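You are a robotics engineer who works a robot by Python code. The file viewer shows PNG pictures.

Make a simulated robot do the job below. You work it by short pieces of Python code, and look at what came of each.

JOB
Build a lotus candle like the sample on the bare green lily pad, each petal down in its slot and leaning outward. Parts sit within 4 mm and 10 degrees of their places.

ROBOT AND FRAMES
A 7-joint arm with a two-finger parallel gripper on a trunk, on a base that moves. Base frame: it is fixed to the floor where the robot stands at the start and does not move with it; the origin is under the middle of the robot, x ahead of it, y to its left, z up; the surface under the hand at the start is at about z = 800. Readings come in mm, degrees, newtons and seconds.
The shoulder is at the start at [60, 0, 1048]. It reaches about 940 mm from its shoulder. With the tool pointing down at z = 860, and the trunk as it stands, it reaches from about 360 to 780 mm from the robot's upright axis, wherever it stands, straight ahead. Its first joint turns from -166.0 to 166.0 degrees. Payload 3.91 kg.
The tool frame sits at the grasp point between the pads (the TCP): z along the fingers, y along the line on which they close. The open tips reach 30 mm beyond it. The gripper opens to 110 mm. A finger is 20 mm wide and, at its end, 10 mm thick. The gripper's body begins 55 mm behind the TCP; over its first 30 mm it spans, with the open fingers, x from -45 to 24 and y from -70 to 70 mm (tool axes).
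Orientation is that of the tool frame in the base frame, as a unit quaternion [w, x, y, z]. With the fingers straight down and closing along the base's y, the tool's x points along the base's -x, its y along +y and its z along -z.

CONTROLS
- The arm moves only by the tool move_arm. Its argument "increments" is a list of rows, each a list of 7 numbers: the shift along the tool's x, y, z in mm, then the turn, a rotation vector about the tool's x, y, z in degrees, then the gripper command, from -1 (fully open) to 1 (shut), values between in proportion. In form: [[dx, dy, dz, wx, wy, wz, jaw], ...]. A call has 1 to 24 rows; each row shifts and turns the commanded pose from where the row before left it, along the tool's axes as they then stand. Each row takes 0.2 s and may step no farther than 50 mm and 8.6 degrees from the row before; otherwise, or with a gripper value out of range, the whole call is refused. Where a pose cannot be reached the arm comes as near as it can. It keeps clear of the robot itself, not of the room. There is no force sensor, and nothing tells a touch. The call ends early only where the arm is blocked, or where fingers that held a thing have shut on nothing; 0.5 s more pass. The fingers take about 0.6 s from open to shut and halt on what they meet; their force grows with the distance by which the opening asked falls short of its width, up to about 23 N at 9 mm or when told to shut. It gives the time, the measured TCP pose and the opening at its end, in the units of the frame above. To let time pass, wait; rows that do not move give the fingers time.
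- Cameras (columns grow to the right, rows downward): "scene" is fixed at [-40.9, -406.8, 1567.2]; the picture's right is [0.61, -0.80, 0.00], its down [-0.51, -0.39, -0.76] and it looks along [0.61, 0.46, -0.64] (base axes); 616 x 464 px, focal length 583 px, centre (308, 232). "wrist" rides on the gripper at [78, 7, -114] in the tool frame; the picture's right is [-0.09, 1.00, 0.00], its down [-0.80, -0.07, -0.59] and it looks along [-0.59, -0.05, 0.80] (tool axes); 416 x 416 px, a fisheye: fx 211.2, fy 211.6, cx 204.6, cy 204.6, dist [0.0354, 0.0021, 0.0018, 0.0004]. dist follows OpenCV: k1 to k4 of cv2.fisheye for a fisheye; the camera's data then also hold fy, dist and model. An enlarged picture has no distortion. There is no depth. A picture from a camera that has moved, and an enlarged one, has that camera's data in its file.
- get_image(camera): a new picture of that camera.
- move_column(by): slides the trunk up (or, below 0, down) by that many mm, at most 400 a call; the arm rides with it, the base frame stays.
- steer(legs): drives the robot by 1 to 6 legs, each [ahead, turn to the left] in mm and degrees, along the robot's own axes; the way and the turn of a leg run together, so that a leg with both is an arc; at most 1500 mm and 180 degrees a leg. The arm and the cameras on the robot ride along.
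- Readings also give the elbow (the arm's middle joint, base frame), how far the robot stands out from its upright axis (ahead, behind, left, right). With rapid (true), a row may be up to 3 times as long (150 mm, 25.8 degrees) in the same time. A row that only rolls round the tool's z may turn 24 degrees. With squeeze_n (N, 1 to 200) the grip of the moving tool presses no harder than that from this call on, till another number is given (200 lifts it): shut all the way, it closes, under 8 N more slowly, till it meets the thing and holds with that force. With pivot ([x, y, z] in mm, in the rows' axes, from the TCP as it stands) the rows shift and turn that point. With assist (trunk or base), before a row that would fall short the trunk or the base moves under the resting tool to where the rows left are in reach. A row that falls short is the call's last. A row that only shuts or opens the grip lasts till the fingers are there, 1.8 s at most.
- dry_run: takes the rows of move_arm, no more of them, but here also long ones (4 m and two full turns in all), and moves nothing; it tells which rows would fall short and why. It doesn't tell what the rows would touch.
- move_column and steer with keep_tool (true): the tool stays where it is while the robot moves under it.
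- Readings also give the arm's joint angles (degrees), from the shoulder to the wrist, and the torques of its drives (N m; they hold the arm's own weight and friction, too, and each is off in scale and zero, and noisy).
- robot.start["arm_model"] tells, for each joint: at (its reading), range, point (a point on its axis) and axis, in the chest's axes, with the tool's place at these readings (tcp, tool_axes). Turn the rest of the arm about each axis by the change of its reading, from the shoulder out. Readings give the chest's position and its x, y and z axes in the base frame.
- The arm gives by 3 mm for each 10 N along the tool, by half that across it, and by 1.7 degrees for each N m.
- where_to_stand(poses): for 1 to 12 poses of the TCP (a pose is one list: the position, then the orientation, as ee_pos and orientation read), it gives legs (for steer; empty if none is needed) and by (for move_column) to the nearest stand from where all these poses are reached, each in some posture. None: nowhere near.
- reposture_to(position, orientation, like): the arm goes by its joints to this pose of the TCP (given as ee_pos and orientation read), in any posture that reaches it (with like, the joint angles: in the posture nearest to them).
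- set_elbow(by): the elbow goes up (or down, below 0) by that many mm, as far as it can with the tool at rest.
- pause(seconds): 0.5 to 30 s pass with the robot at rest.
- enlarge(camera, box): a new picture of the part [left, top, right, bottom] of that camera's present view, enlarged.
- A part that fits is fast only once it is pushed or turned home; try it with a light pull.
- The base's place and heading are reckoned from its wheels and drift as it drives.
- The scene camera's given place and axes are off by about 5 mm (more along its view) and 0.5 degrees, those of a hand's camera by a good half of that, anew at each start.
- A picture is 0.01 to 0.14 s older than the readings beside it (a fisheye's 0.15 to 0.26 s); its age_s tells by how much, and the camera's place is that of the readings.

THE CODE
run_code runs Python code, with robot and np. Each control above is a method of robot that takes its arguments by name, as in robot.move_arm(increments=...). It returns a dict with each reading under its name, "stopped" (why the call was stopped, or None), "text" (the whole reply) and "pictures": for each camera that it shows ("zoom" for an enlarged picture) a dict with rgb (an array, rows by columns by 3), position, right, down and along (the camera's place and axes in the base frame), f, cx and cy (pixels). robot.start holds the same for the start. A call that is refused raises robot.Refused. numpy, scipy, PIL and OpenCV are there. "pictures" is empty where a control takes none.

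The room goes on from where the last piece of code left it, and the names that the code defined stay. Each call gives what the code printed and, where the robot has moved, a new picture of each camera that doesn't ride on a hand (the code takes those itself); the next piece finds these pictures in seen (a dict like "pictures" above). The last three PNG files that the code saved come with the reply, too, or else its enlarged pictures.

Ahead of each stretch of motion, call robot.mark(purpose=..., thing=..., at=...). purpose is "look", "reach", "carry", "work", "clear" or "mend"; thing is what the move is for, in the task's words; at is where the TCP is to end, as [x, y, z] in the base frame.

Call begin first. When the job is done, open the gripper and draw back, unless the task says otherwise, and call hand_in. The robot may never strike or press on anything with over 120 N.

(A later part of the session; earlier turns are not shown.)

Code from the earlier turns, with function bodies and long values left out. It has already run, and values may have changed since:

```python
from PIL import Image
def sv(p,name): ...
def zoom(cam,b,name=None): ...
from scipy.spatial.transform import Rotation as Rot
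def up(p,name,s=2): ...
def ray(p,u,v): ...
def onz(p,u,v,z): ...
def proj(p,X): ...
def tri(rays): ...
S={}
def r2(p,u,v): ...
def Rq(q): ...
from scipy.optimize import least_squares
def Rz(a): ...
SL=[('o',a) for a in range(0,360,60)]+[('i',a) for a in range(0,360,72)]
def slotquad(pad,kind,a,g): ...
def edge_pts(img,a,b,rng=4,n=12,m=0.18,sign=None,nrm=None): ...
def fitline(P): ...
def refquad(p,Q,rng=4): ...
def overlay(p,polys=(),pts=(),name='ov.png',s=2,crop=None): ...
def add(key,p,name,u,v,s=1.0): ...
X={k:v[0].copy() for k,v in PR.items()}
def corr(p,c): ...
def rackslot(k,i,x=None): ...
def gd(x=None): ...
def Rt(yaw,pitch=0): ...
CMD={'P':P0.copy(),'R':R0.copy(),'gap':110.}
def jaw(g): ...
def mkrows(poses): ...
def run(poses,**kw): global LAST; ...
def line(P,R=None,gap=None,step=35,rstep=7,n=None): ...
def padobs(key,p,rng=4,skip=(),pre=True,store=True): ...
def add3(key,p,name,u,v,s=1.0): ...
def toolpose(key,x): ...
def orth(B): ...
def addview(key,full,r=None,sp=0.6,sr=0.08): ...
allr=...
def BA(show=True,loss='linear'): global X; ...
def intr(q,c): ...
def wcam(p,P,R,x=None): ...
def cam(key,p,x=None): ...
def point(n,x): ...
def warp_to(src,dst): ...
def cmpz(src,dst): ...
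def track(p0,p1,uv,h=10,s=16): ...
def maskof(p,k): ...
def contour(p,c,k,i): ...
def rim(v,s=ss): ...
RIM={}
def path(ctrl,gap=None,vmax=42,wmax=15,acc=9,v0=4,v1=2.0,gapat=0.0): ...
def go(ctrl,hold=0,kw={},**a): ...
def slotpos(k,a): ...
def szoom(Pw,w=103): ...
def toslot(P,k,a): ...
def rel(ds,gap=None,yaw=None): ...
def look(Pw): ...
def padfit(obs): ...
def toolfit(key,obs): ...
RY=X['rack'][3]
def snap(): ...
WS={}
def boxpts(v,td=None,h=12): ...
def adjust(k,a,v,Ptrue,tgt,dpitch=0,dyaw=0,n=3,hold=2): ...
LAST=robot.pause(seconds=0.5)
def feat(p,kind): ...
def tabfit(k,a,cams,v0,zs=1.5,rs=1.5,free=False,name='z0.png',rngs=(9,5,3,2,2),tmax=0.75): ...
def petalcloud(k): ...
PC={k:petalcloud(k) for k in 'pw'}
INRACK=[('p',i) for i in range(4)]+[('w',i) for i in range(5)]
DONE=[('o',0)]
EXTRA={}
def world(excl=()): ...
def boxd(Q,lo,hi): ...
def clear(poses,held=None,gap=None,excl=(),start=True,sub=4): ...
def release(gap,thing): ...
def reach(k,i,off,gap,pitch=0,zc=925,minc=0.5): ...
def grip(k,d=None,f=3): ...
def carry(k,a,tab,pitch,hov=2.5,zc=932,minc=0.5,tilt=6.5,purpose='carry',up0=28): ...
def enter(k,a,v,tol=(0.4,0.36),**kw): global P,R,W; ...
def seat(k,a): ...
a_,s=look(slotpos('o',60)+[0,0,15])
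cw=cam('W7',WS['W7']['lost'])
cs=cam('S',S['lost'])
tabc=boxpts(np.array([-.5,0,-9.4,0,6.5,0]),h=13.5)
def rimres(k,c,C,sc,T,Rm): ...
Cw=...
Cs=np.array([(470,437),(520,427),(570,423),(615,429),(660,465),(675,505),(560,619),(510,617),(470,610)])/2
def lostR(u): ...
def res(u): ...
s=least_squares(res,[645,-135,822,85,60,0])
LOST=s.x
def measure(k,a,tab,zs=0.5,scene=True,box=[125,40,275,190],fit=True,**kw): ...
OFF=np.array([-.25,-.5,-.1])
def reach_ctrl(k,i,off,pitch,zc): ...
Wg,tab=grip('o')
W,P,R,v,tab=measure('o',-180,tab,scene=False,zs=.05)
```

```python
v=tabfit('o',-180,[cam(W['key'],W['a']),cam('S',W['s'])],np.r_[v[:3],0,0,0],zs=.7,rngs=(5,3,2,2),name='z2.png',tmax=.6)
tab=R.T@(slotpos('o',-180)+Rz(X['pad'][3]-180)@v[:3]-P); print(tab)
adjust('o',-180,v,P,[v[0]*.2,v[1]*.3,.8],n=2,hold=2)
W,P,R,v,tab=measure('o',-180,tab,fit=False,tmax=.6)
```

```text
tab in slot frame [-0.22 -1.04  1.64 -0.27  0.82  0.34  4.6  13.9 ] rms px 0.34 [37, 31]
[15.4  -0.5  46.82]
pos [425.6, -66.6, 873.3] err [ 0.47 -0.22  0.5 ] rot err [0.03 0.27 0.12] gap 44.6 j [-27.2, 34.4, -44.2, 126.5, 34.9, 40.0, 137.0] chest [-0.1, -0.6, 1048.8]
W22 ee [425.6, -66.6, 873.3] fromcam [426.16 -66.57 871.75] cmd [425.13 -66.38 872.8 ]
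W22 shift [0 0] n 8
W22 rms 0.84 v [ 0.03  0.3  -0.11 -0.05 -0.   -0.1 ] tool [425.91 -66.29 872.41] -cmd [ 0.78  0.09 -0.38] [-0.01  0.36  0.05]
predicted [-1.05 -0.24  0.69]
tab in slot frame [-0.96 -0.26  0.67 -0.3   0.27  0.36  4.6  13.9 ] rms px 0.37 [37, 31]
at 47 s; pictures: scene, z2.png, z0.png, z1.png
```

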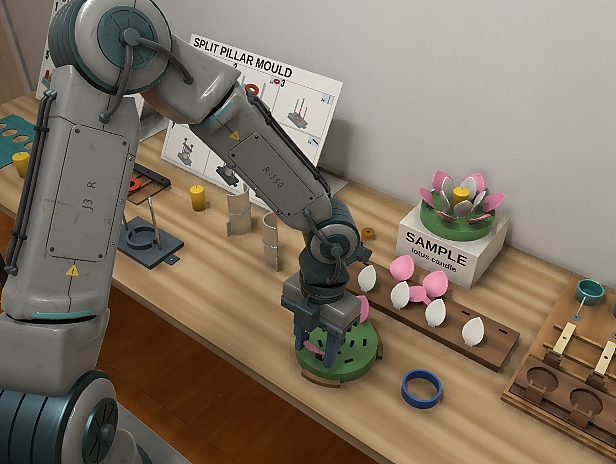

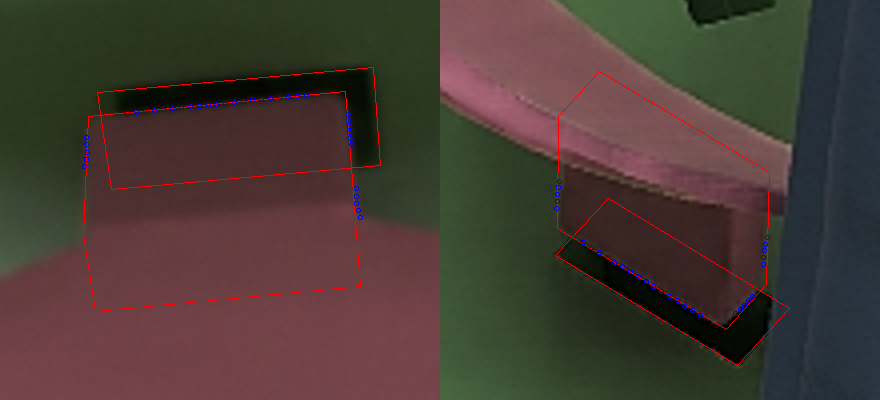

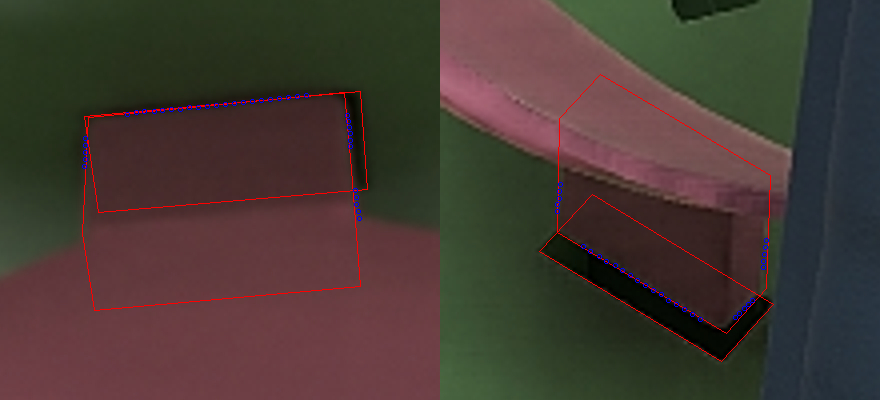

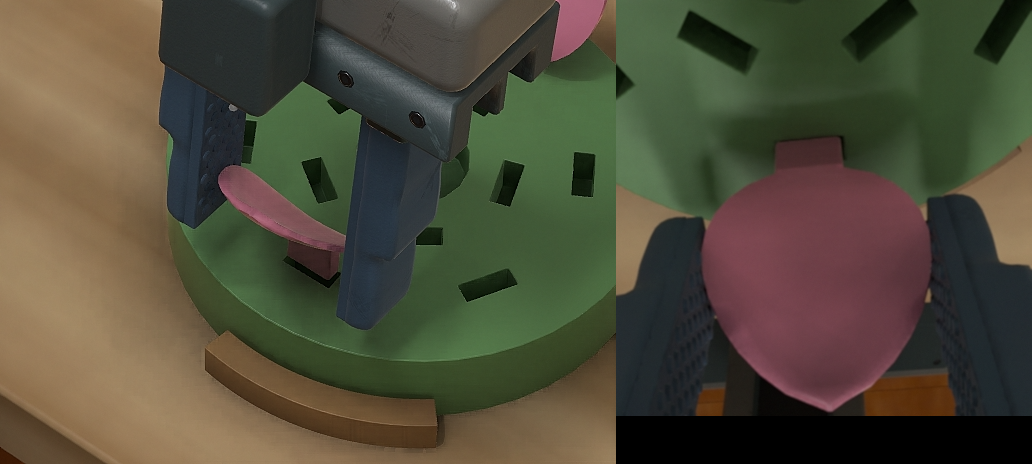

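```python
def inhand(W,a_):
    uv,c=track(W['a'],a_,np.array([205.,372]) if LAST['finger_gap']>40 else UVW,h=38,s=5); d=uv-(np.array([205.,372]) if LAST['finger_gap']>40 else UVW); print('petal moved in hand (px)',d,c); return np.linalg.norm(d)
def enter(k,a,tol=(0.45,0.38),tries=2,**kw):
    global W,P,R,v,tab
    ok=lambda: v[2]<1.5 and abs(v[0])<tol[0] and abs(v[1])<tol[1]
    for it in range(tries):
        if ok(): break
        z=0.8 if v[2]>1.5 else 0.6
        adjust(k,a,v,P,[v[0]*.25,v[1]*.25,z],n=1,hold=2)
        W,P,R,v,tab=measure(k,a,tab,fit=False,**kw)
    if not ok(): print('not centred'); return False
    d=-v[:2]*.5; z=v[2]
    run(rel([[*d,-1.2],[*d,-z-2.3],[*d,-z-2.3]]))
    a_,s=look(slotpos(k,a)+[0,0,15])
    return inhand(W,a_)<2
if enter('o',-180,tmax=.6): seat('o',-180)
```

```text
pos [423.3, -66.9, 872.1] err [-1.05 -0.33 -0.61] rot err [0.03 0.27 0.12] gap 44.6 j [-27.3, 34.2, -44.2, 126.8, 34.9, 39.8, 137.0] chest [-0.1, -0.6, 1048.8]
W23 ee [423.3, -66.9, 872.1] fromcam [424.66 -64.94 870.58] cmd [424.35 -66.57 872.71]
W23 shift [-1 -1] n 7
W23 rms 0.87 v [ 0.24 -0.08  0.83 -0.05  0.   -0.08] tool [424.21 -66.   872.17] -cmd [-0.14  0.57 -0.54] [-0.    0.26  0.05]
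predicted [ 0.56 -0.55  0.46]
tab in slot frame [ 0.52 -0.54  0.54 -0.24  1.44  0.47  4.6  13.9 ] rms px 0.36 [38, 31]
pos [424.8, -68.5, 871.9] err [ 0.03 -1.53 -0.95] rot err [0.03 0.27 0.12] gap 44.6 j [-27.1, 34.3, -44.2, 126.7, 35.0, 39.9, 136.9] chest [-0.2, -0.6, 1048.8]
W24 ee [424.8, -68.5, 871.9] fromcam [426.26 -66.49 871.75] cmd [424.77 -66.97 872.85]
W24 shift [ 2 -2] n 8
W24 rms 0.84 v [-0.44  0.8   0.41 -0.04  0.01 -0.12] tool [425.09 -66.69 872.23] -cmd [ 0.31  0.28 -0.61] [-0.03  0.32  0.06]
predicted [-0.25  0.18  0.52]
tab in slot frame [-0.21  0.16  0.48 -0.37 -0.1   0.16  4.6  13.9 ] rms px 0.35 [37, 31]
pos [425.0, -67.2, 870.2] err [ 0.35 -0.31  0.17] rot err [0.03 0.27 0.12] gap 44.6 j [-26.8, 34.5, -43.9, 126.7, 35.2, 39.6, 136.6] chest [-0.2, -0.6, 1048.8]
petal moved in hand (px) [ 0.02 -0.08] 0.9990974
pos [425.1, -67.8, 864.2] err [ 0.45 -0.91  1.67] rot err [-0.08  0.5   0.24] gap 44.6 j [-26.1, 35.5, -42.9, 126.8, 36.3, 38.7, 135.8] chest [-0.1, -0.6, 1048.8]
at 51 s; pictures: scene, z1.png, z0.png
```

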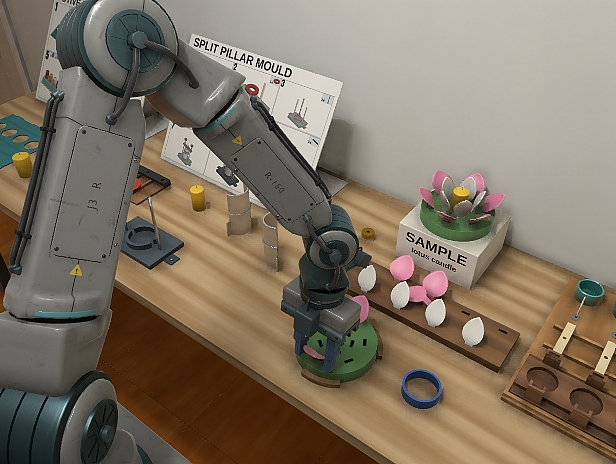

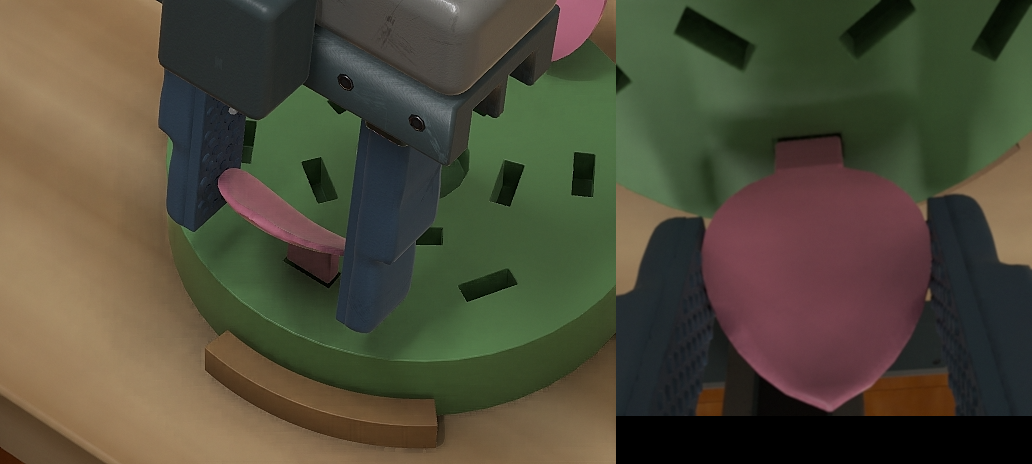

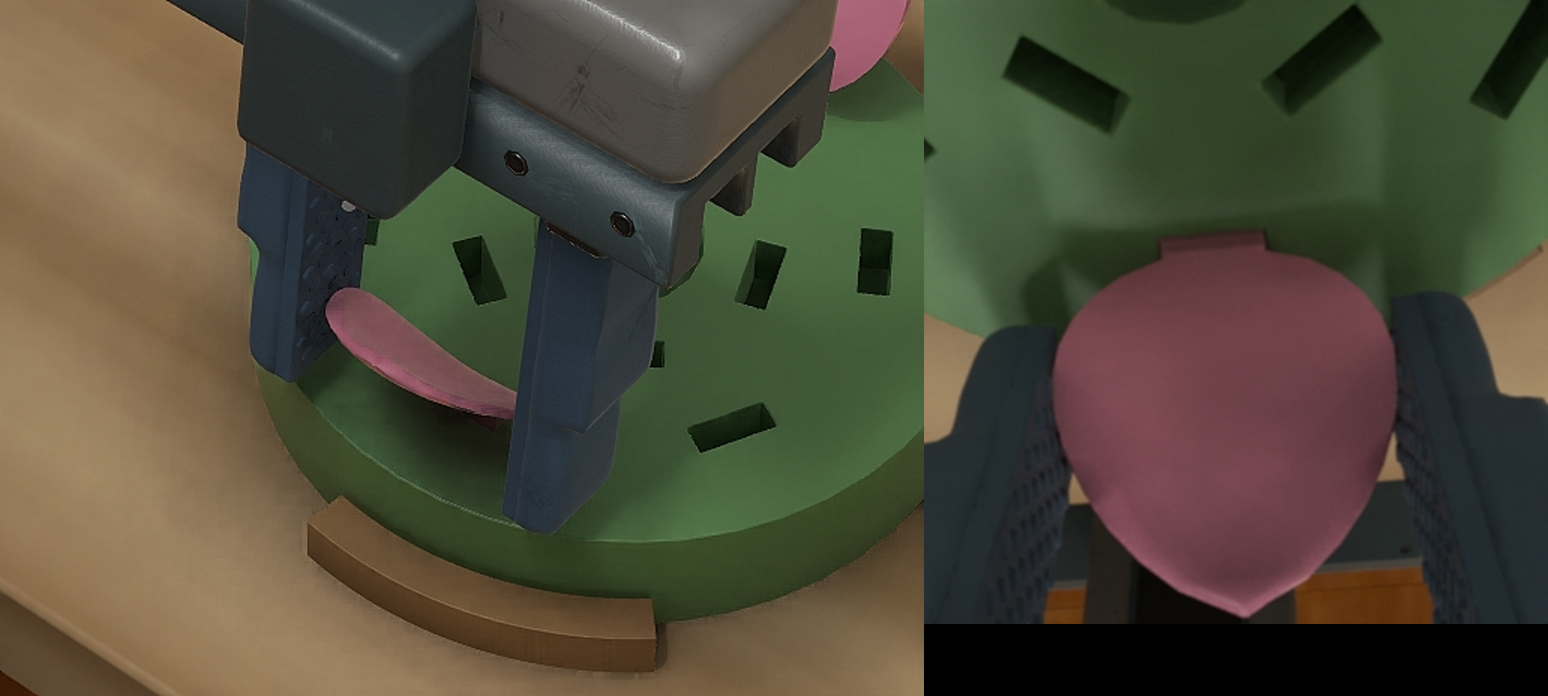

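```python
def reach(k,i,off,gap,pitch=0,zc=925,minc=-.5):
    g,c=reach_ctrl(k,i,off,pitch,zc); kw=dict(gap=gap,gapat=.4,v1=1.5,acc=8)
    assert clear(path(c,**kw)[0])>minc
    robot.mark(purpose='reach',thing=('pink' if k=='p' else 'white')+' petal',at=g.tolist())
    r=go(c,**kw)
    W=snap(); overlay(W['a'],pts=proj(wcam(W['a'],CMD['P']+OFF-[0,0,.4],CMD['R']),[point(n,X) for n in allr]),name='z0.png',s=2); return W
def padcheck():
    q=zoom('scene',[278,290,398,380]); o=padobs('S',q,skip=DONE,store=False)
    if len(o)>=8: print('pad now',padfit(o),X['pad'])
    return q
release(49,'pink petal')
W=reach('p',2,[13.8,0,38],54,pitch=-3)
q=padcheck()
Wg,tab=grip('o'); INRACK.remove(('p',2)); up(Wg['a'],'z2.png',1); tab=tab+[-.3,0,-.7]
assert 43<LAST['finger_gap']<45.5
carry('o',-120,tab,-9.5,hov=2.2)
W,P,R,v,tab=measure('o',-120,tab,zs=.8,tmax=.6)
```

```text
pos [425.1, -67.7, 864.1] err [ 0.45 -0.81  1.57] rot err [-0.08  0.5   0.24] gap 49.5 j [-26.1, 35.5, -42.8, 126.8, 36.3, 38.7, 135.8] chest [-0.1, -0.6, 1048.8]
clearance [(('o', 180), -0.3), (('p', 2), 3.5), ('lost', 5.3), (('p', 3), 7.5), (('sample', 180), 8.1)]
20 rows {'rapid': True}
pos [685.6, -69.6, 851.7] err [-0.52 -0.19 -1.98] rot err [-0.02  0.25  0.21] gap 54.3 j [6.5, 52.6, 0.2, 76.5, 0.0, 48.1, -6.9] chest [-0.0, -0.7, 1048.8]
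W25 ee [685.6, -69.6, 851.7] fromcam [686.63 -68.51 851.63] cmd [686.12 -69.41 853.68]
S shift [0 0] n 8
pad now (array([481.55, -65.5 ,   0.52]), np.float64(0.225664840785411)) [481.57 -65.59 823.4    0.45]
pos [686.8, -69.8, 852.3] err [ 0.68 -0.39 -1.38] rot err [-0.13  0.36  0.21] gap 44.3 j [6.5, 52.6, 0.2, 76.4, 0.0, 48.2, -6.9] chest [-0.1, -0.7, 1048.8]
W26 ee [686.8, -69.8, 852.3] fromcam [686.82 -68.56 852.06] cmd [686.12 -69.41 853.68]
match 0.988677 tab in tool [16.27 -0.09 46.75]
clearance [(('o', 180), 5.0), ('lost', 7.4), (('sample', 180), 8.1), (('p', 3), 12.3), (('w', 2), 36.4)]
20 rows {'rapid': True}
pos [454.2, -113.6, 873.3] err [-0.49 -0.49 -0.46] rot err [-0.13  0.38  0.01] gap 44.3 j [-16.9, 33.5, -34.5, 121.9, 16.4, 33.7, 92.1] chest [-0.2, -0.6, 1048.8]
W27 ee [454.2, -113.6, 873.3] fromcam [ 454.13 -111.88  872.56] cmd [ 454.69 -113.11  873.76]
W27 shift [ 0 -1] n 7
W27 rms 0.88 v [-0.18 -0.09  0.35 -0.03 -0.02 -0.06] tool [ 453.98 -112.83  873.28] -cmd [-0.7   0.28 -0.48] [-0.19  0.31  0.02]
predicted [-0.19 -0.93  1.78]
tab in slot frame [-1.81 -1.48  1.65 -0.46 -2.02  0.7   4.6  13.9 ] rms px 0.34 [37, 31]
tab in tool [17.59 -0.63 45.9 ]
at 61 s; pictures: scene, z2.png, z0.png, z1.png
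```

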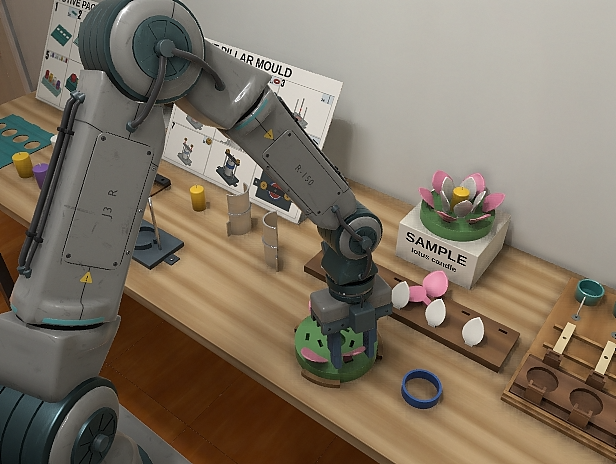

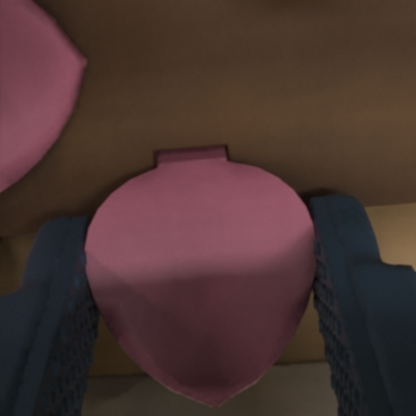

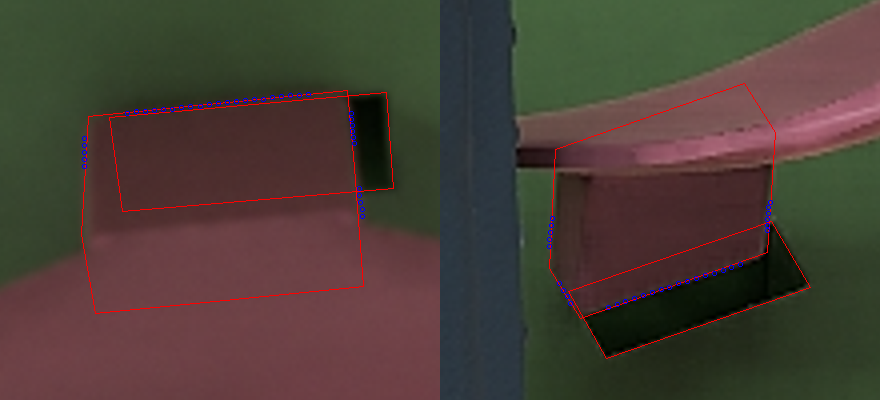

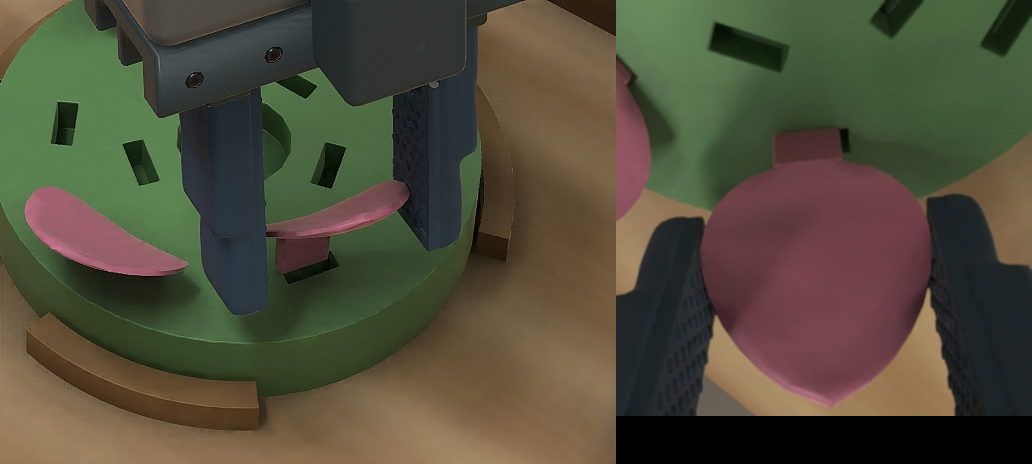

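```python
def enter(k,a,tol=(0.48,0.40),tries=3,**kw):
    global W,P,R,v,tab
    ok=lambda: v[2]<1.5 and abs(v[0])<tol[0] and abs(v[1])<tol[1]
    for it in range(tries):
        if ok(): break
        z=0.9 if v[2]>1.5 else float(np.clip(v[2],0.5,0.8))
        adjust(k,a,v,P,[*np.clip(v[:2]*.45,-.3,.3),z],n=2 if np.abs(v[:2]).max()>1 else 1,hold=2)
        W,P,R,v,tab=measure(k,a,tab,fit=False,**kw)
    if not ok(): print('not centred'); return False
    d=-v[:2]*.4; z=v[2]
    run(rel([[*d,-1.2],[*d,-z-2.3],[*d,-z-2.3]]))
    a_,s=look(slotpos(k,a)+[0,0,15])
    return inhand(W,a_)<2
X['pad']=np.array([481.55,-65.5,823.4,0.52])
if enter('o',-120,tmax=.6): seat('o',-120)
```

```text
pos [454.2, -115.7, 873.0] err [-0.77 -0.69 -0.  ] rot err [-0.13  0.38  0.01] gap 44.3 j [-16.6, 33.7, -34.4, 121.6, 16.5, 33.7, 91.9] chest [-0.1, -0.6, 1048.8]
W28 ee [454.2, -115.7, 873.0] fromcam [ 454.41 -115.28  872.84] cmd [ 454.97 -115.01  873.  ]
W28 shift [0 2] n 7
W28 rms 0.98 v [ 0.3   0.69  0.27 -0.03 -0.03  0.01] tool [ 454.6  -114.8   873.19] -cmd [-0.36  0.21  0.19] [-0.13  0.36  0.07]
predicted [-0.36 -0.03  1.57]
tab in slot frame [-0.44 -0.01  1.53 -1.36  0.12  0.27  4.6  13.9 ] rms px 0.32 [33, 31]
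pos [453.9, -115.9, 872.4] err [-0.98 -0.71  0.07] rot err [ 0.12  0.39 -0.1 ] gap 44.3 j [-16.5, 33.8, -34.3, 121.8, 16.6, 33.5, 91.7] chest [-0.2, -0.6, 1048.8]
W29 ee [453.9, -115.9, 872.4] fromcam [ 454.67 -114.44  871.67] cmd [ 454.88 -115.19  872.33]
W29 shift [ 0 -1] n 7
W29 rms 0.93 v [-0.16 -0.25 -0.33 -0.06 -0.01  0.05] tool [ 454.13 -115.41  871.71] -cmd [-0.76 -0.23 -0.62] [-0.06  0.34  0.04]
predicted [ 0.36 -0.16  0.1 ]
tab in slot frame [ 0.29 -0.17  0.11 -0.53 -1.93  0.54  4.6  13.9 ] rms px 0.32 [37, 30]
pos [454.2, -115.9, 869.5] err [-0.81 -0.8  -0.43] rot err [ 0.12  0.39 -0.1 ] gap 44.4 j [-16.4, 34.1, -34.1, 121.7, 16.8, 33.3, 91.7] chest [-0.1, -0.6, 1048.8]
petal moved in hand (px) [-0.04 -0.04] 0.99854195
pos [454.8, -115.4, 861.6] err [-0.21 -0.3  -0.83] rot err [-0.13  0.39  0.07] gap 44.3 j [-15.8, 35.0, -33.3, 121.7, 17.5, 32.3, 91.3] chest [-0.0, -0.7, 1048.8]
at 65 s; pictures: scene, z1.png, z0.png
```

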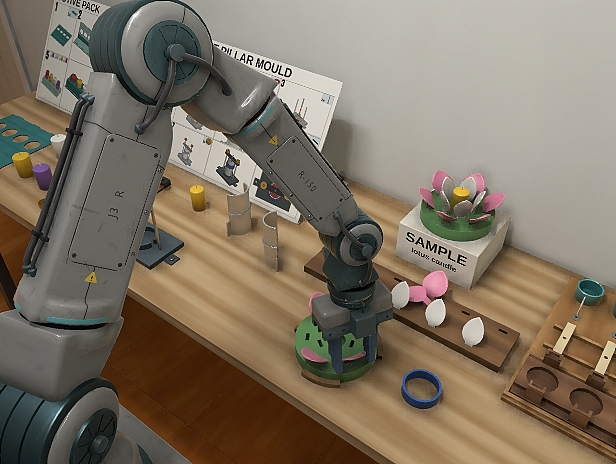

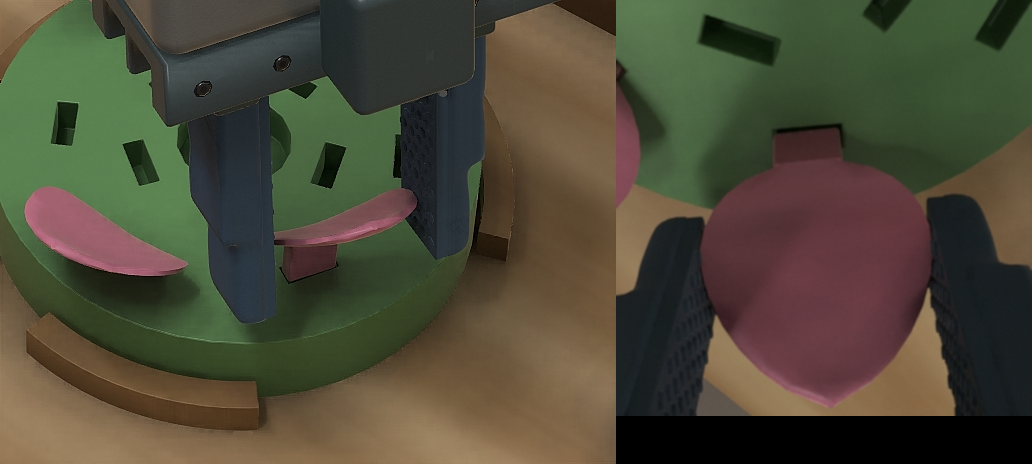

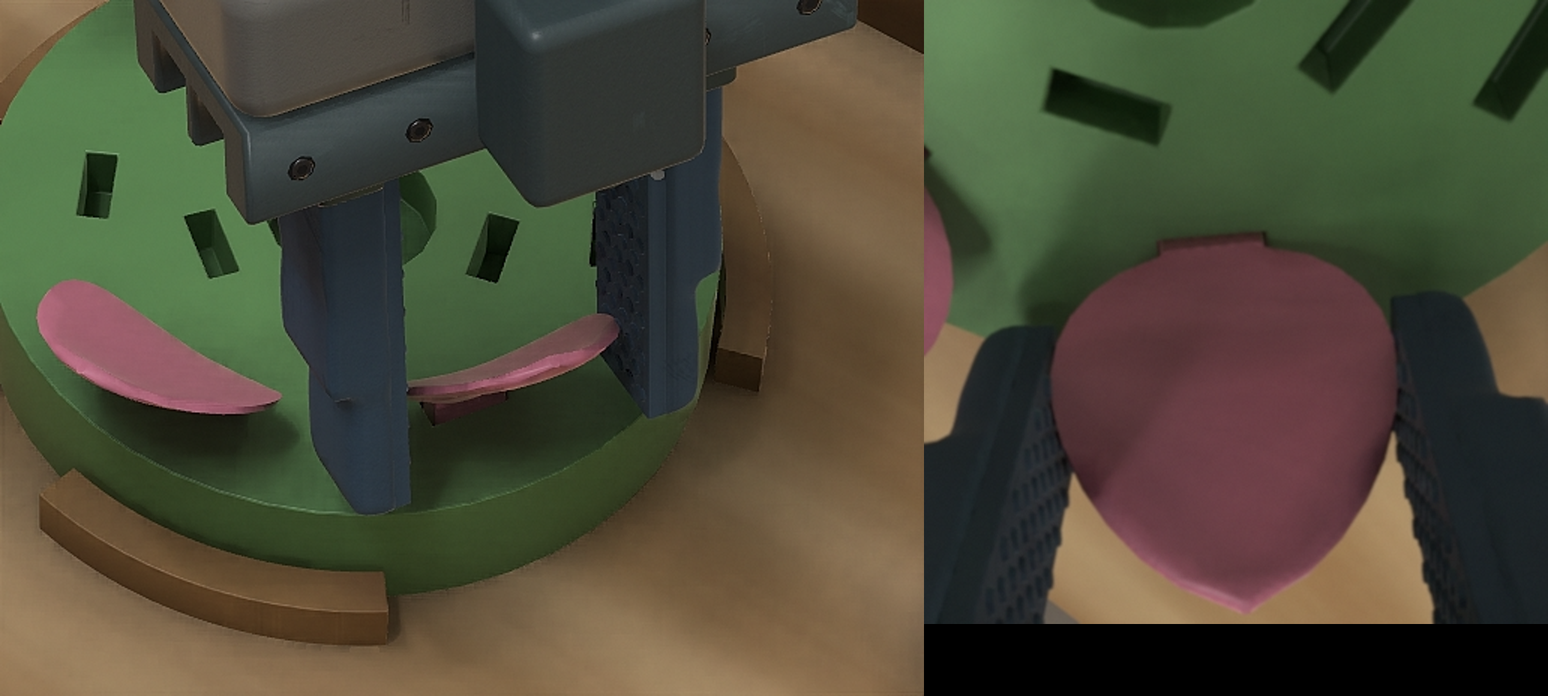

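```python
def reach_ctrl(k,i,off,pitch,zc):
    g=rackslot(k,i)+Rz(RY)@np.array(off,float)-OFF+[0,0,.4]; P=CMD['P']; y0=CMD['yaw']; p0=CMD['pitch']
    return g,[[*(P+[0,0,20]),y0,p0],[P[0],P[1],zc,y0,p0],[(P[0]+g[0])/2,(P[1]+g[1])/2,zc+3,(y0+RY)/2,(p0+pitch)/2],[g[0],g[1],zc,RY,pitch],[*(g+[0,0,22]),RY,pitch],[*g,RY,pitch]]
OFF=np.array([-.25,-.3,-.2])
release(49,'pink petal')
W=reach('p',3,[15,0,38.5],54,pitch=0)
q=padcheck()
Wg,tab=grip('o'); INRACK.remove(('p',3)); up(Wg['a'],'z2.png',1); tab=tab+[.3,-.2,.3]
assert 43<LAST['finger_gap']<45.5
carry('o',-60,tab,-6.5,hov=2.2)
W,P,R,v,tab=measure('o',-60,tab,zs=.6,tmax=.6)
```

```text
pos [454.8, -115.3, 861.5] err [-0.21 -0.2  -0.93] rot err [-0.13  0.39  0.07] gap 49.2 j [-15.8, 35.1, -33.3, 121.7, 17.5, 32.2, 91.3] chest [-0.1, -0.6, 1048.8]
clearance [(('o', 240), -0.2), (('p', 3), 3.5), (('sample', 180), 3.8), (('o', 180), 3.8), ('lost', 4.0)]
16 rows {'rapid': True}
pos [687.7, -138.4, 851.6] err [-0.18 -0.81 -2.68] rot err [-0.    0.23 -0.02] gap 54.3 j [12.6, 56.0, 0.3, 69.4, -0.4, 54.8, -12.6] chest [-0.1, -0.7, 1048.8]
W30 ee [687.7, -138.4, 851.6] fromcam [ 687.77 -137.15  851.73] cmd [ 687.88 -137.59  854.28]
S shift [0 0] n 7
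pad now (array([481.54, -65.5 ,   0.51]), np.float64(0.24381760012059564)) [481.55 -65.5  823.4    0.52]
pos [687.5, -138.4, 852.3] err [-0.38 -0.81 -1.98] rot err [-0.    0.34 -0.02] gap 44.3 j [12.6, 56.0, 0.3, 69.2, -0.4, 55.0, -12.6] chest [-0.1, -0.7, 1048.8]
W31 ee [687.5, -138.4, 852.3] fromcam [ 686.35 -137.24  852.59] cmd [ 687.88 -137.59  854.28]
match 0.9188516 tab in tool [14.32 -4.46 46.75]
clearance [('lost', 1.0), (('o', 0), 1.4), (('sample', 180), 3.8), (('o', 240), 8.7), (('sample', 240), 35.2)]
16 rows {'rapid': True}
pos [514.9, -113.4, 872.4] err [ 0.54 -2.15 -1.8 ] rot err [-0.06  0.33  0.02] gap 44.2 j [-1.4, 32.9, -16.2, 115.5, 7.9, 28.8, 40.7] chest [-0.2, -0.6, 1048.8]
W32 ee [514.9, -113.4, 872.4] fromcam [ 514.13 -112.24  870.97] cmd [ 514.36 -111.25  874.2 ]
W32 shift [0 1] n 5
W32 rms 0.76 v [-0.24  0.63  0.62 -0.02 -0.01 -0.04] tool [ 514.28 -112.19  872.31] -cmd [-0.08 -0.94 -1.89] [-0.09  0.27  0.  ]
predicted [ 0.59 -0.42  0.54]
tab in slot frame [-1.14 -0.42  1.33 -0.39  0.15  0.63  4.6  13.9 ] rms px 0.15 [15, 16]
tab in tool [16.24 -4.66 46.08]
at 74 s; pictures: scene, z2.png, z0.png, z1.png
```

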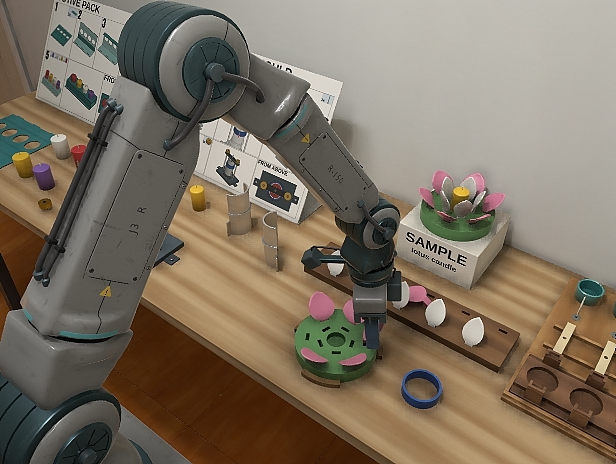

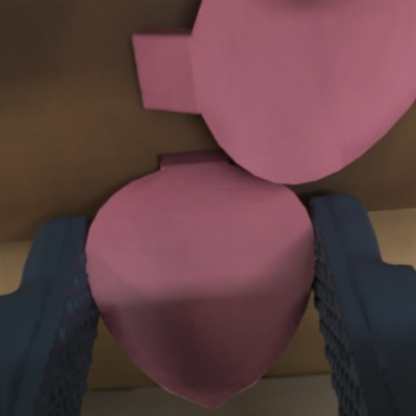

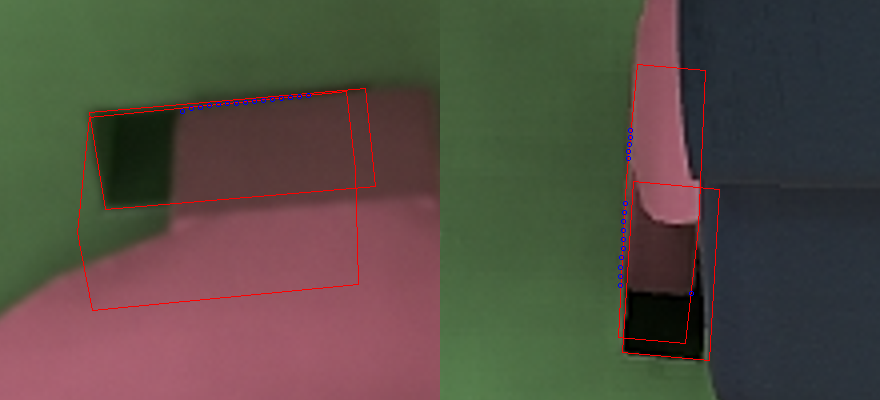

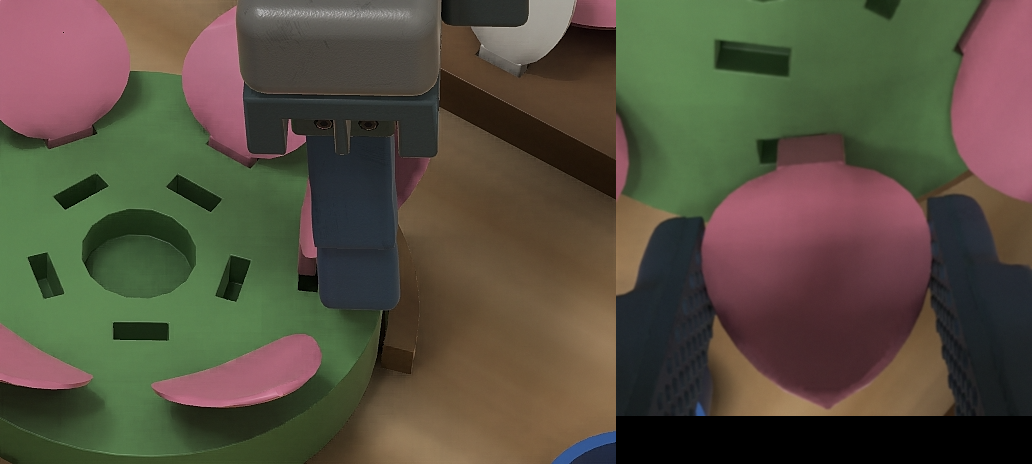

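```python
tab=np.array([15.6,0,46.3]); v=np.r_[toslot(P+R@tab,'o',-60),0,0,0]; print(v)
v=tabfit('o',-60,[cam(W['key'],W['a']),cam('S',W['s'])],v,zs=.7,rngs=(5,3,2,2),tmax=.5)
tab=R.T@(slotpos('o',-60)+Rz(X['pad'][3]-60)@v[:3]-P); print(tab)
```

```text
[-0.48  4.25  1.15  0.    0.    0.  ]
tab in slot frame [-1.06  4.37  1.01  1.67  1.01  1.25  4.6  13.9 ] rms px 0.27 [35, 26]
[16.2   0.12 46.38]
at 74 s; pictures: z0.png
```

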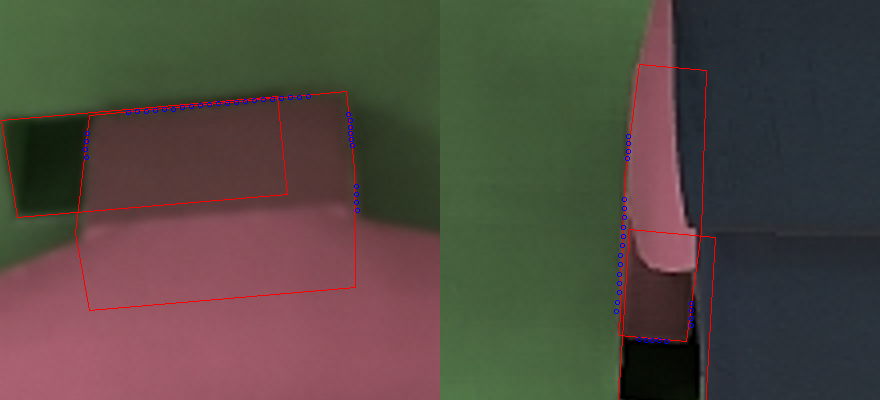

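```python
tab=np.array([16.1,.12,46.45]); v[:3]=toslot(P+R@tab,'o',-60)
adjust('o',-60,v,P,[-.1,.2,1.0],n=3,hold=2)
W,P,R,v,tab=measure('o',-60,tab,fit=False,tmax=.5)
if enter('o',-60,tmax=.5): seat('o',-60)
```

```text
pos [510.5, -114.8, 873.3] err [-0.7  -0.7  -0.96] rot err [-0.06  0.33  0.02] gap 44.2 j [-1.1, 32.5, -16.3, 116.0, 7.8, 28.6, 40.4] chest [-0.1, -0.6, 1048.8]
W33 ee [510.5, -114.8, 873.3] fromcam [ 511.61 -114.57  873.19] cmd [ 511.2  -114.1   874.26]
W33 shift [-1  1] n 5
W33 rms 1.02 v [-0.01  0.51 -0.04 -0.03 -0.    0.02] tool [ 511.05 -114.18  873.2 ] -cmd [-0.16 -0.08 -1.05] [-0.1   0.25  0.01]
predicted [-0.87  0.58  1.84]
tab in slot frame [-0.9   0.59  1.66  0.72  1.    1.06  4.6  13.9 ] rms px 0.26 [35, 26]
pos [511.1, -116.7, 872.9] err [-0.12 -1.94 -0.42] rot err [-0.06  0.33  0.02] gap 44.2 j [-1.0, 32.5, -16.3, 116.0, 7.8, 28.6, 40.3] chest [-0.1, -0.6, 1048.8]
W34 ee [511.1, -116.7, 872.9] fromcam [ 511.47 -115.1   873.8 ] cmd [ 511.22 -114.76  873.32]
W34 shift [0 1] n 4
W34 rms 0.81 v [-0.15  0.36 -0.21 -0.02 -0.01 -0.03] tool [ 511.14 -115.54  873.14] -cmd [-0.08 -0.79 -0.18] [-0.12  0.29 -0.01]
predicted [ 0.35 -0.07  1.78]
tab in slot frame [-0.08  0.    2.24  1.64  2.36  1.57  4.6  13.9 ] rms px 0.33 [37, 26]
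pos [511.3, -115.7, 871.9] err [ 0.15 -1.13 -0.54] rot err [-0.06  0.33  0.02] gap 44.2 j [-1.0, 32.7, -16.2, 116.0, 7.9, 28.4, 40.3] chest [-0.1, -0.6, 1048.8]
W35 ee [511.3, -115.7, 871.9] fromcam [ 511.68 -114.4   871.48] cmd [ 511.15 -114.57  872.44]
W35 shift [0 1] n 5
W35 rms 0.89 v [-0.12  0.37  0.32 -0.02  0.    0.  ] tool [ 511.38 -114.68  872.01] -cmd [ 0.22 -0.11 -0.43] [-0.16  0.27 -0.  ]
predicted [-0.23  0.57  0.64]
tab in slot frame [-0.31  0.59  0.54  1.1  -0.37  0.64  4.6  13.9 ] rms px 0.20 [35, 25]
pos [511.3, -115.7, 872.0] err [ 0.36 -0.86 -0.44] rot err [-0.06  0.33  0.02] gap 44.2 j [-1.0, 32.7, -16.2, 116.0, 7.9, 28.4, 40.3] chest [-0.1, -0.7, 1048.8]
W36 ee [511.3, -115.7, 872.0] fromcam [ 511.69 -114.4   871.48] cmd [ 510.94 -114.84  872.44]
W36 shift [0 1] n 5
W36 rms 0.90 v [-0.16  0.39  0.35 -0.02  0.    0.01] tool [ 511.33 -114.66  872.09] -cmd [ 0.39  0.18 -0.35] [-0.16  0.27  0.  ]
predicted [-0.27  0.55  0.72]
tab in slot frame [-0.31  0.58  0.54  0.91 -0.36  0.55  4.6  13.9 ] rms px 0.20 [35, 25]
not centred
at 77 s; pictures: scene, z0.png, z1.png
```

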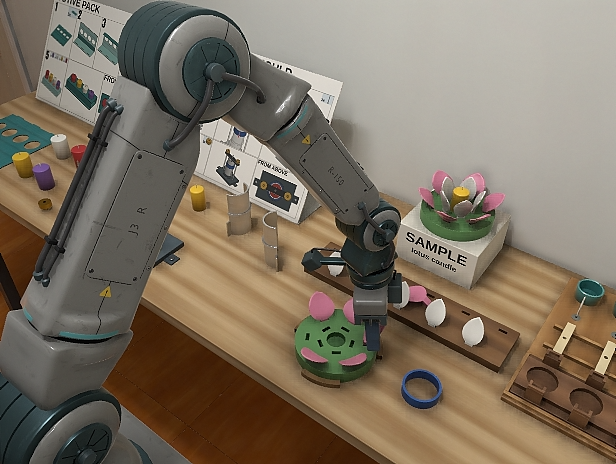

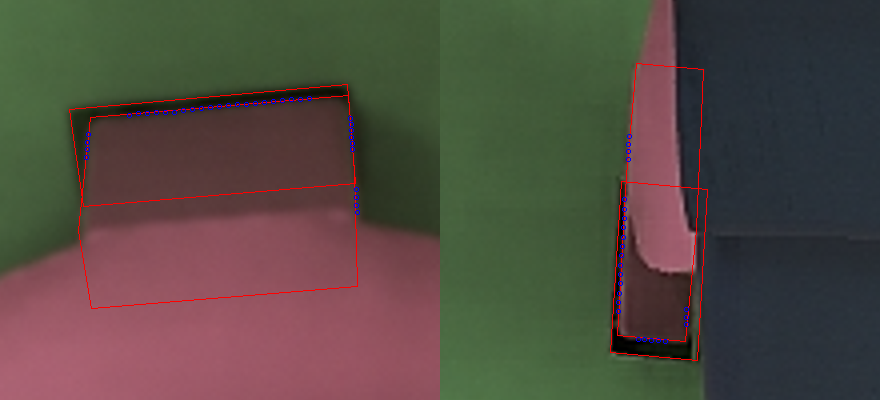

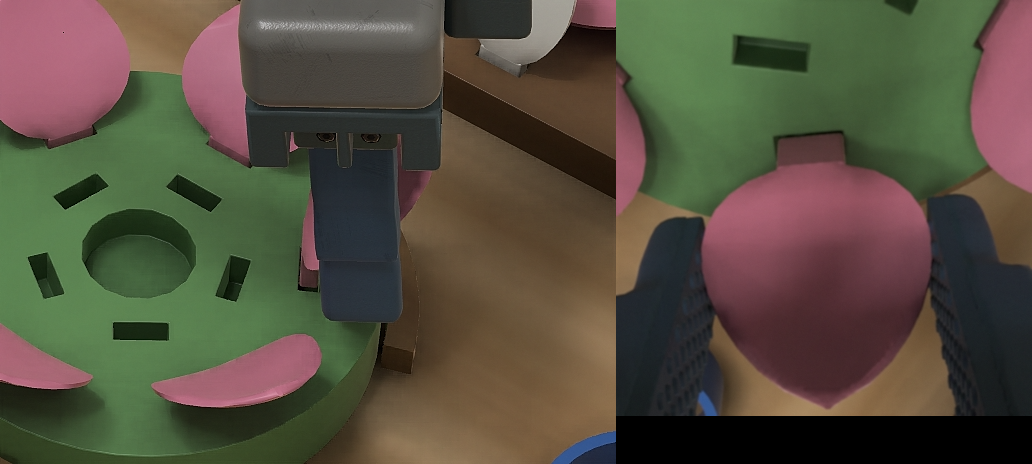

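```python
run(rel([[.1,-.25,-.4],[.1,-.2,-1.4],[.1,-.2,-2.6],[.1,-.2,-2.6]]))
a_,s=look(slotpos('o',-60)+[0,0,15])
if inhand(W,a_)<2: seat('o',-60)
```

```text
pos [511.9, -115.3, 869.1] err [ 1.08 -0.27 -0.74] rot err [-0.06  0.33  0.02] gap 44.2 j [-0.9, 33.0, -16.1, 116.0, 8.0, 28.1, 40.2] chest [-0.1, -0.7, 1048.8]
petal moved in hand (px) [ 0.02 -0.  ] 0.9993531
pos [510.8, -116.0, 861.2] err [-0.02 -0.97 -1.14] rot err [-0.15  0.38 -0.09] gap 44.2 j [-0.6, 34.0, -15.7, 116.1, 8.3, 27.1, 40.1] chest [-0.1, -0.7, 1048.8]
at 80 s; pictures: scene, z0.png
```

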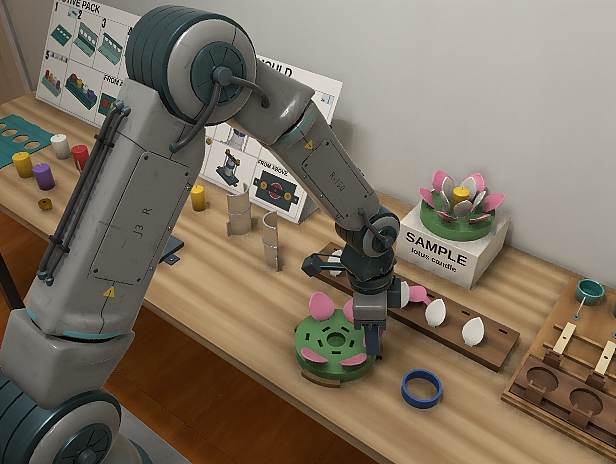

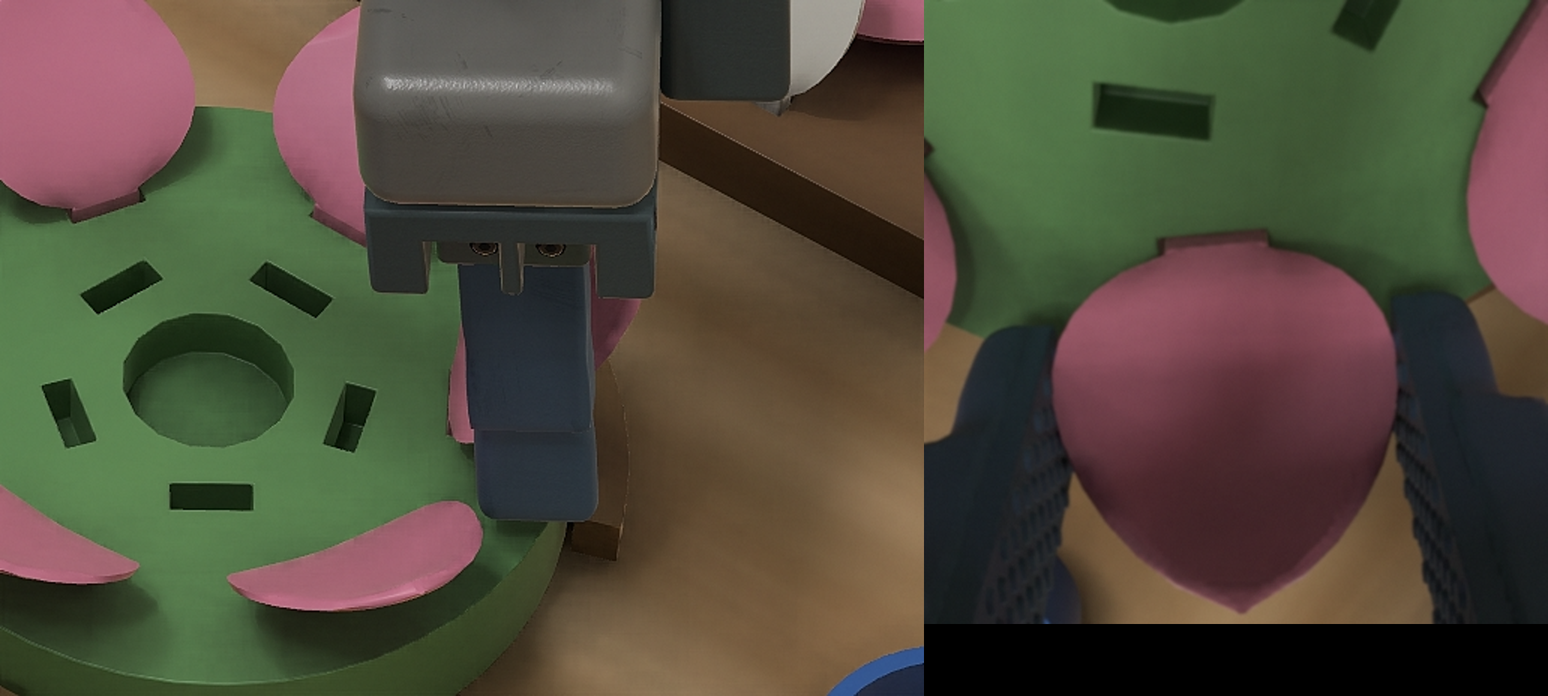

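```python
def handd(P,R,gap,C):
    Q=(C-P)@R; A=Q.copy(); A[:,1]=np.abs(A[:,1]); g=gap/2
    return min(boxd(A,np.array([-10,g,5]),np.array([10,g+10,30])).min(),boxd(A,np.array([-10,g,-55]),np.array([10,g+15,6])).min(),boxd(Q,np.array([-24,-62,-120]),np.array([24,62,-55])).min(),boxd(Q,np.array([-45,-22,-120]),np.array([24,22,-55])).min(),boxd(Q,np.array([60,-15,-160]),np.array([115,30,-98])).min())-1.5
def placed(k,a): return slotpos(k,a)+(PC['p' if k=='o' else 'w']-[0,0,1])@Rz(X['pad'][3]+a).T
cw_=Rot.from_euler('y',-5.5,degrees=True).apply(np.array([5.3,0,23.8])-[-.5,0,-9.4])+[0,0,-10]; print('white contact when upright',cw_)
for pitch in (-6,0,6,12,18):
  for cx,cz in ((0,25),(3,25),(5,25),(3,22)):
    out=[]
    for a in range(0,360,72):
        R_=Rt(X['pad'][3]+a,pitch); P_=slotpos('i',a)+Rz(X['pad'][3]+a)@cw_-R_@[cx,0,cz]
        out.append([min(handd(P_+[0,0,dz],R_,37.5,placed(k,b)) for k,b in SL if k==kk and (k,b)!=('i',a) for dz in (0,5,10,15,20,25)) for kk in 'oi'])
    print(pitch,cx,cz,np.array(out).min(0))
cp_=Rot.from_euler('y',-6.5,degrees=True).apply(np.array([10.5,0,18.9])-[-.5,0,-9.4])+[0,0,-10]; print('pink contact',cp_)
cl=LOST[:3]+lostR(LOST)@[10.5,0,18.9]
for th in (25,30,35,40,45,50):
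  for cx,cz in ((0,25),(3,25),(4,26)):
    R_=Rt(LOST[3],th); P_=cl-R_@[cx,0,cz]; low=(P_+R_@[-10,0,30])[2]-X['rack'][2]
    pk=[handd(P_,R_,53,rackslot('w',i)+PC['w']) for i in range(4)]
    R2=Rt(120.5,th-60); P2=slotpos('o',120)+Rz(120.5)@cp_-R2@[cx,0,cz]
    pl=[min(handd(P2+[0,0,dz],R2,48,placed(k,b)) for dz in (0,5,10,20)) for k,b in [('o',60),('o',300)]+[('i',b) for b in range(0,360,72)]]
    print(th,cx,cz,'tip above rack %.1f'%low,'w0-3',np.array(pk),'place o60,o300,i*',np.array(pl))
```

```text
white contact when upright [ 2.59  0.   23.6 ]
-6 0 25 [ 8.57 -1.5 ]
-6 3 25 [ 6.87 -1.5 ]
-6 5 25 [ 5.92 -1.5 ]
-6 3 22 [ 4.62 -1.5 ]
0 0 25 [ 8.15 -1.5 ]
0 3 25 [ 6.17 -1.5 ]
0 5 25 [ 5.04 -1.5 ]
0 3 22 [ 4.09 -1.5 ]
6 0 25 [ 7.75 -1.5 ]
6 3 25 [ 5.61 -1.5 ]
6 5 25 [ 4.28 -1.5 ]
6 3 22 [ 3.82 -1.5 ]
12 0 25 [ 7.42 -1.5 ]
12 3 25 [ 5.27 -1.5 ]
12 5 25 [ 3.67 -1.5 ]
12 3 22 [ 3.9 -1.5]
18 0 25 [ 7.19 -1.5 ]
18 3 25 [ 5.13 -1.5 ]
18 5 25 [ 3.31 -1.5 ]
18 3 22 [ 4.01 -1.5 ]
pink contact [ 7.73  0.   19.36]
25 0 25 tip above rack 1.6 w0-3 [65.6  15.5  -1.5  27.15] place o60,o300,i* [ 0.36 30.03 25.39 -1.5  -1.5  16.7  39.61]
25 3 25 tip above rack 0.4 w0-3 [62.6  13.46 -1.5  30.1 ] place o60,o300,i* [ 1.96 30.03 28.07 -1.5  -1.5  19.7  41.67]
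25 4 26 tip above rack 0.8 w0-3 [61.61 13.68 -1.5  31.27] place o60,o300,i* [ 2.49 31.03 29.4  -1.5  -1.5  20.7  42.67]
30 0 25 tip above rack 1.1 w0-3 [58.17  7.79 -1.5  26.96] place o60,o300,i* [ 0.38 39.37 32.5  -1.5  -1.5  19.98 46.84]
30 3 25 tip above rack -0.4 w0-3 [55.17  6.14 -1.5  29.82] place o60,o300,i* [ 2.02 39.37 35.12 -1.5  -1.5  22.98 47.74]
30 4 26 tip above rack -0.1 w0-3 [54.17  6.74 -1.5  31.07] place o60,o300,i* [ 2.58 40.37 36.48 -0.88 -1.46 23.98 48.74]
35 0 25 tip above rack 0.6 w0-3 [49.78  1.26 -1.5  26.88] place o60,o300,i* [ 0.37 49.39 37.55 -1.5  -1.5  22.86 54.13]
35 3 25 tip above rack -1.2 w0-3 [46.78  1.01 -1.5  29.62] place o60,o300,i* [ 2.04 49.62 40.55  0.8  -0.96 25.86 54.37]
35 4 26 tip above rack -0.9 w0-3 [45.78  2.01 -1.5  30.93] place o60,o300,i* [ 2.62 50.73 41.55  1.8  -0.43 26.86 55.37]
40 0 25 tip above rack 0.1 w0-3 [40.5  -1.5  -1.5  26.88] place o60,o300,i* [ 0.33 60.4  40.22  0.26 -1.46 25.31 61.4 ]
40 3 25 tip above rack -1.8 w0-3 [37.5 -1.5 -1.5 29.5] place o60,o300,i* [ 2.01 60.87 43.22  3.26  0.21 28.31 61.46]
40 4 26 tip above rack -1.7 w0-3 [36.5  -1.5  -1.5  30.86] place o60,o300,i* [ 2.63 62.04 44.22  4.26  0.78 29.31 62.46]
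45 0 25 tip above rack -0.2 w0-3 [30.38 -1.5  -1.5  26.99] place o60,o300,i* [ 0.29 72.01 42.28  2.55  0.05 27.31 67.28]
45 3 25 tip above rack -2.3 w0-3 [27.38 -1.5  -1.5  29.45] place o60,o300,i* [ 1.92 72.61 45.28  5.55  1.72 30.31 69.  ]
45 4 26 tip above rack -2.3 w0-3 [26.38 -1.5  -1.5  30.83] place o60,o300,i* [ 2.6  73.8  46.28  6.55  2.32 31.31 70.  ]
50 0 25 tip above rack -0.5 w0-3 [19.45 -1.5  -1.5  27.21] place o60,o300,i* [ 0.04 83.91 43.71  4.62  1.32 28.85 68.45]
50 3 25 tip above rack -2.8 w0-3 [16.45 -1.5  -1.5  29.46] place o60,o300,i* [ 1.8  84.57 46.71  7.6   3.13 31.85 71.44]
50 4 26 tip above rack -2.9 w0-3 [15.45 -1.5  -1.5  30.87] place o60,o300,i* [ 2.53 85.77 47.71  8.59  3.74 32.85 72.44]
at 80 s; pictures: none, as the robot has not moved
```

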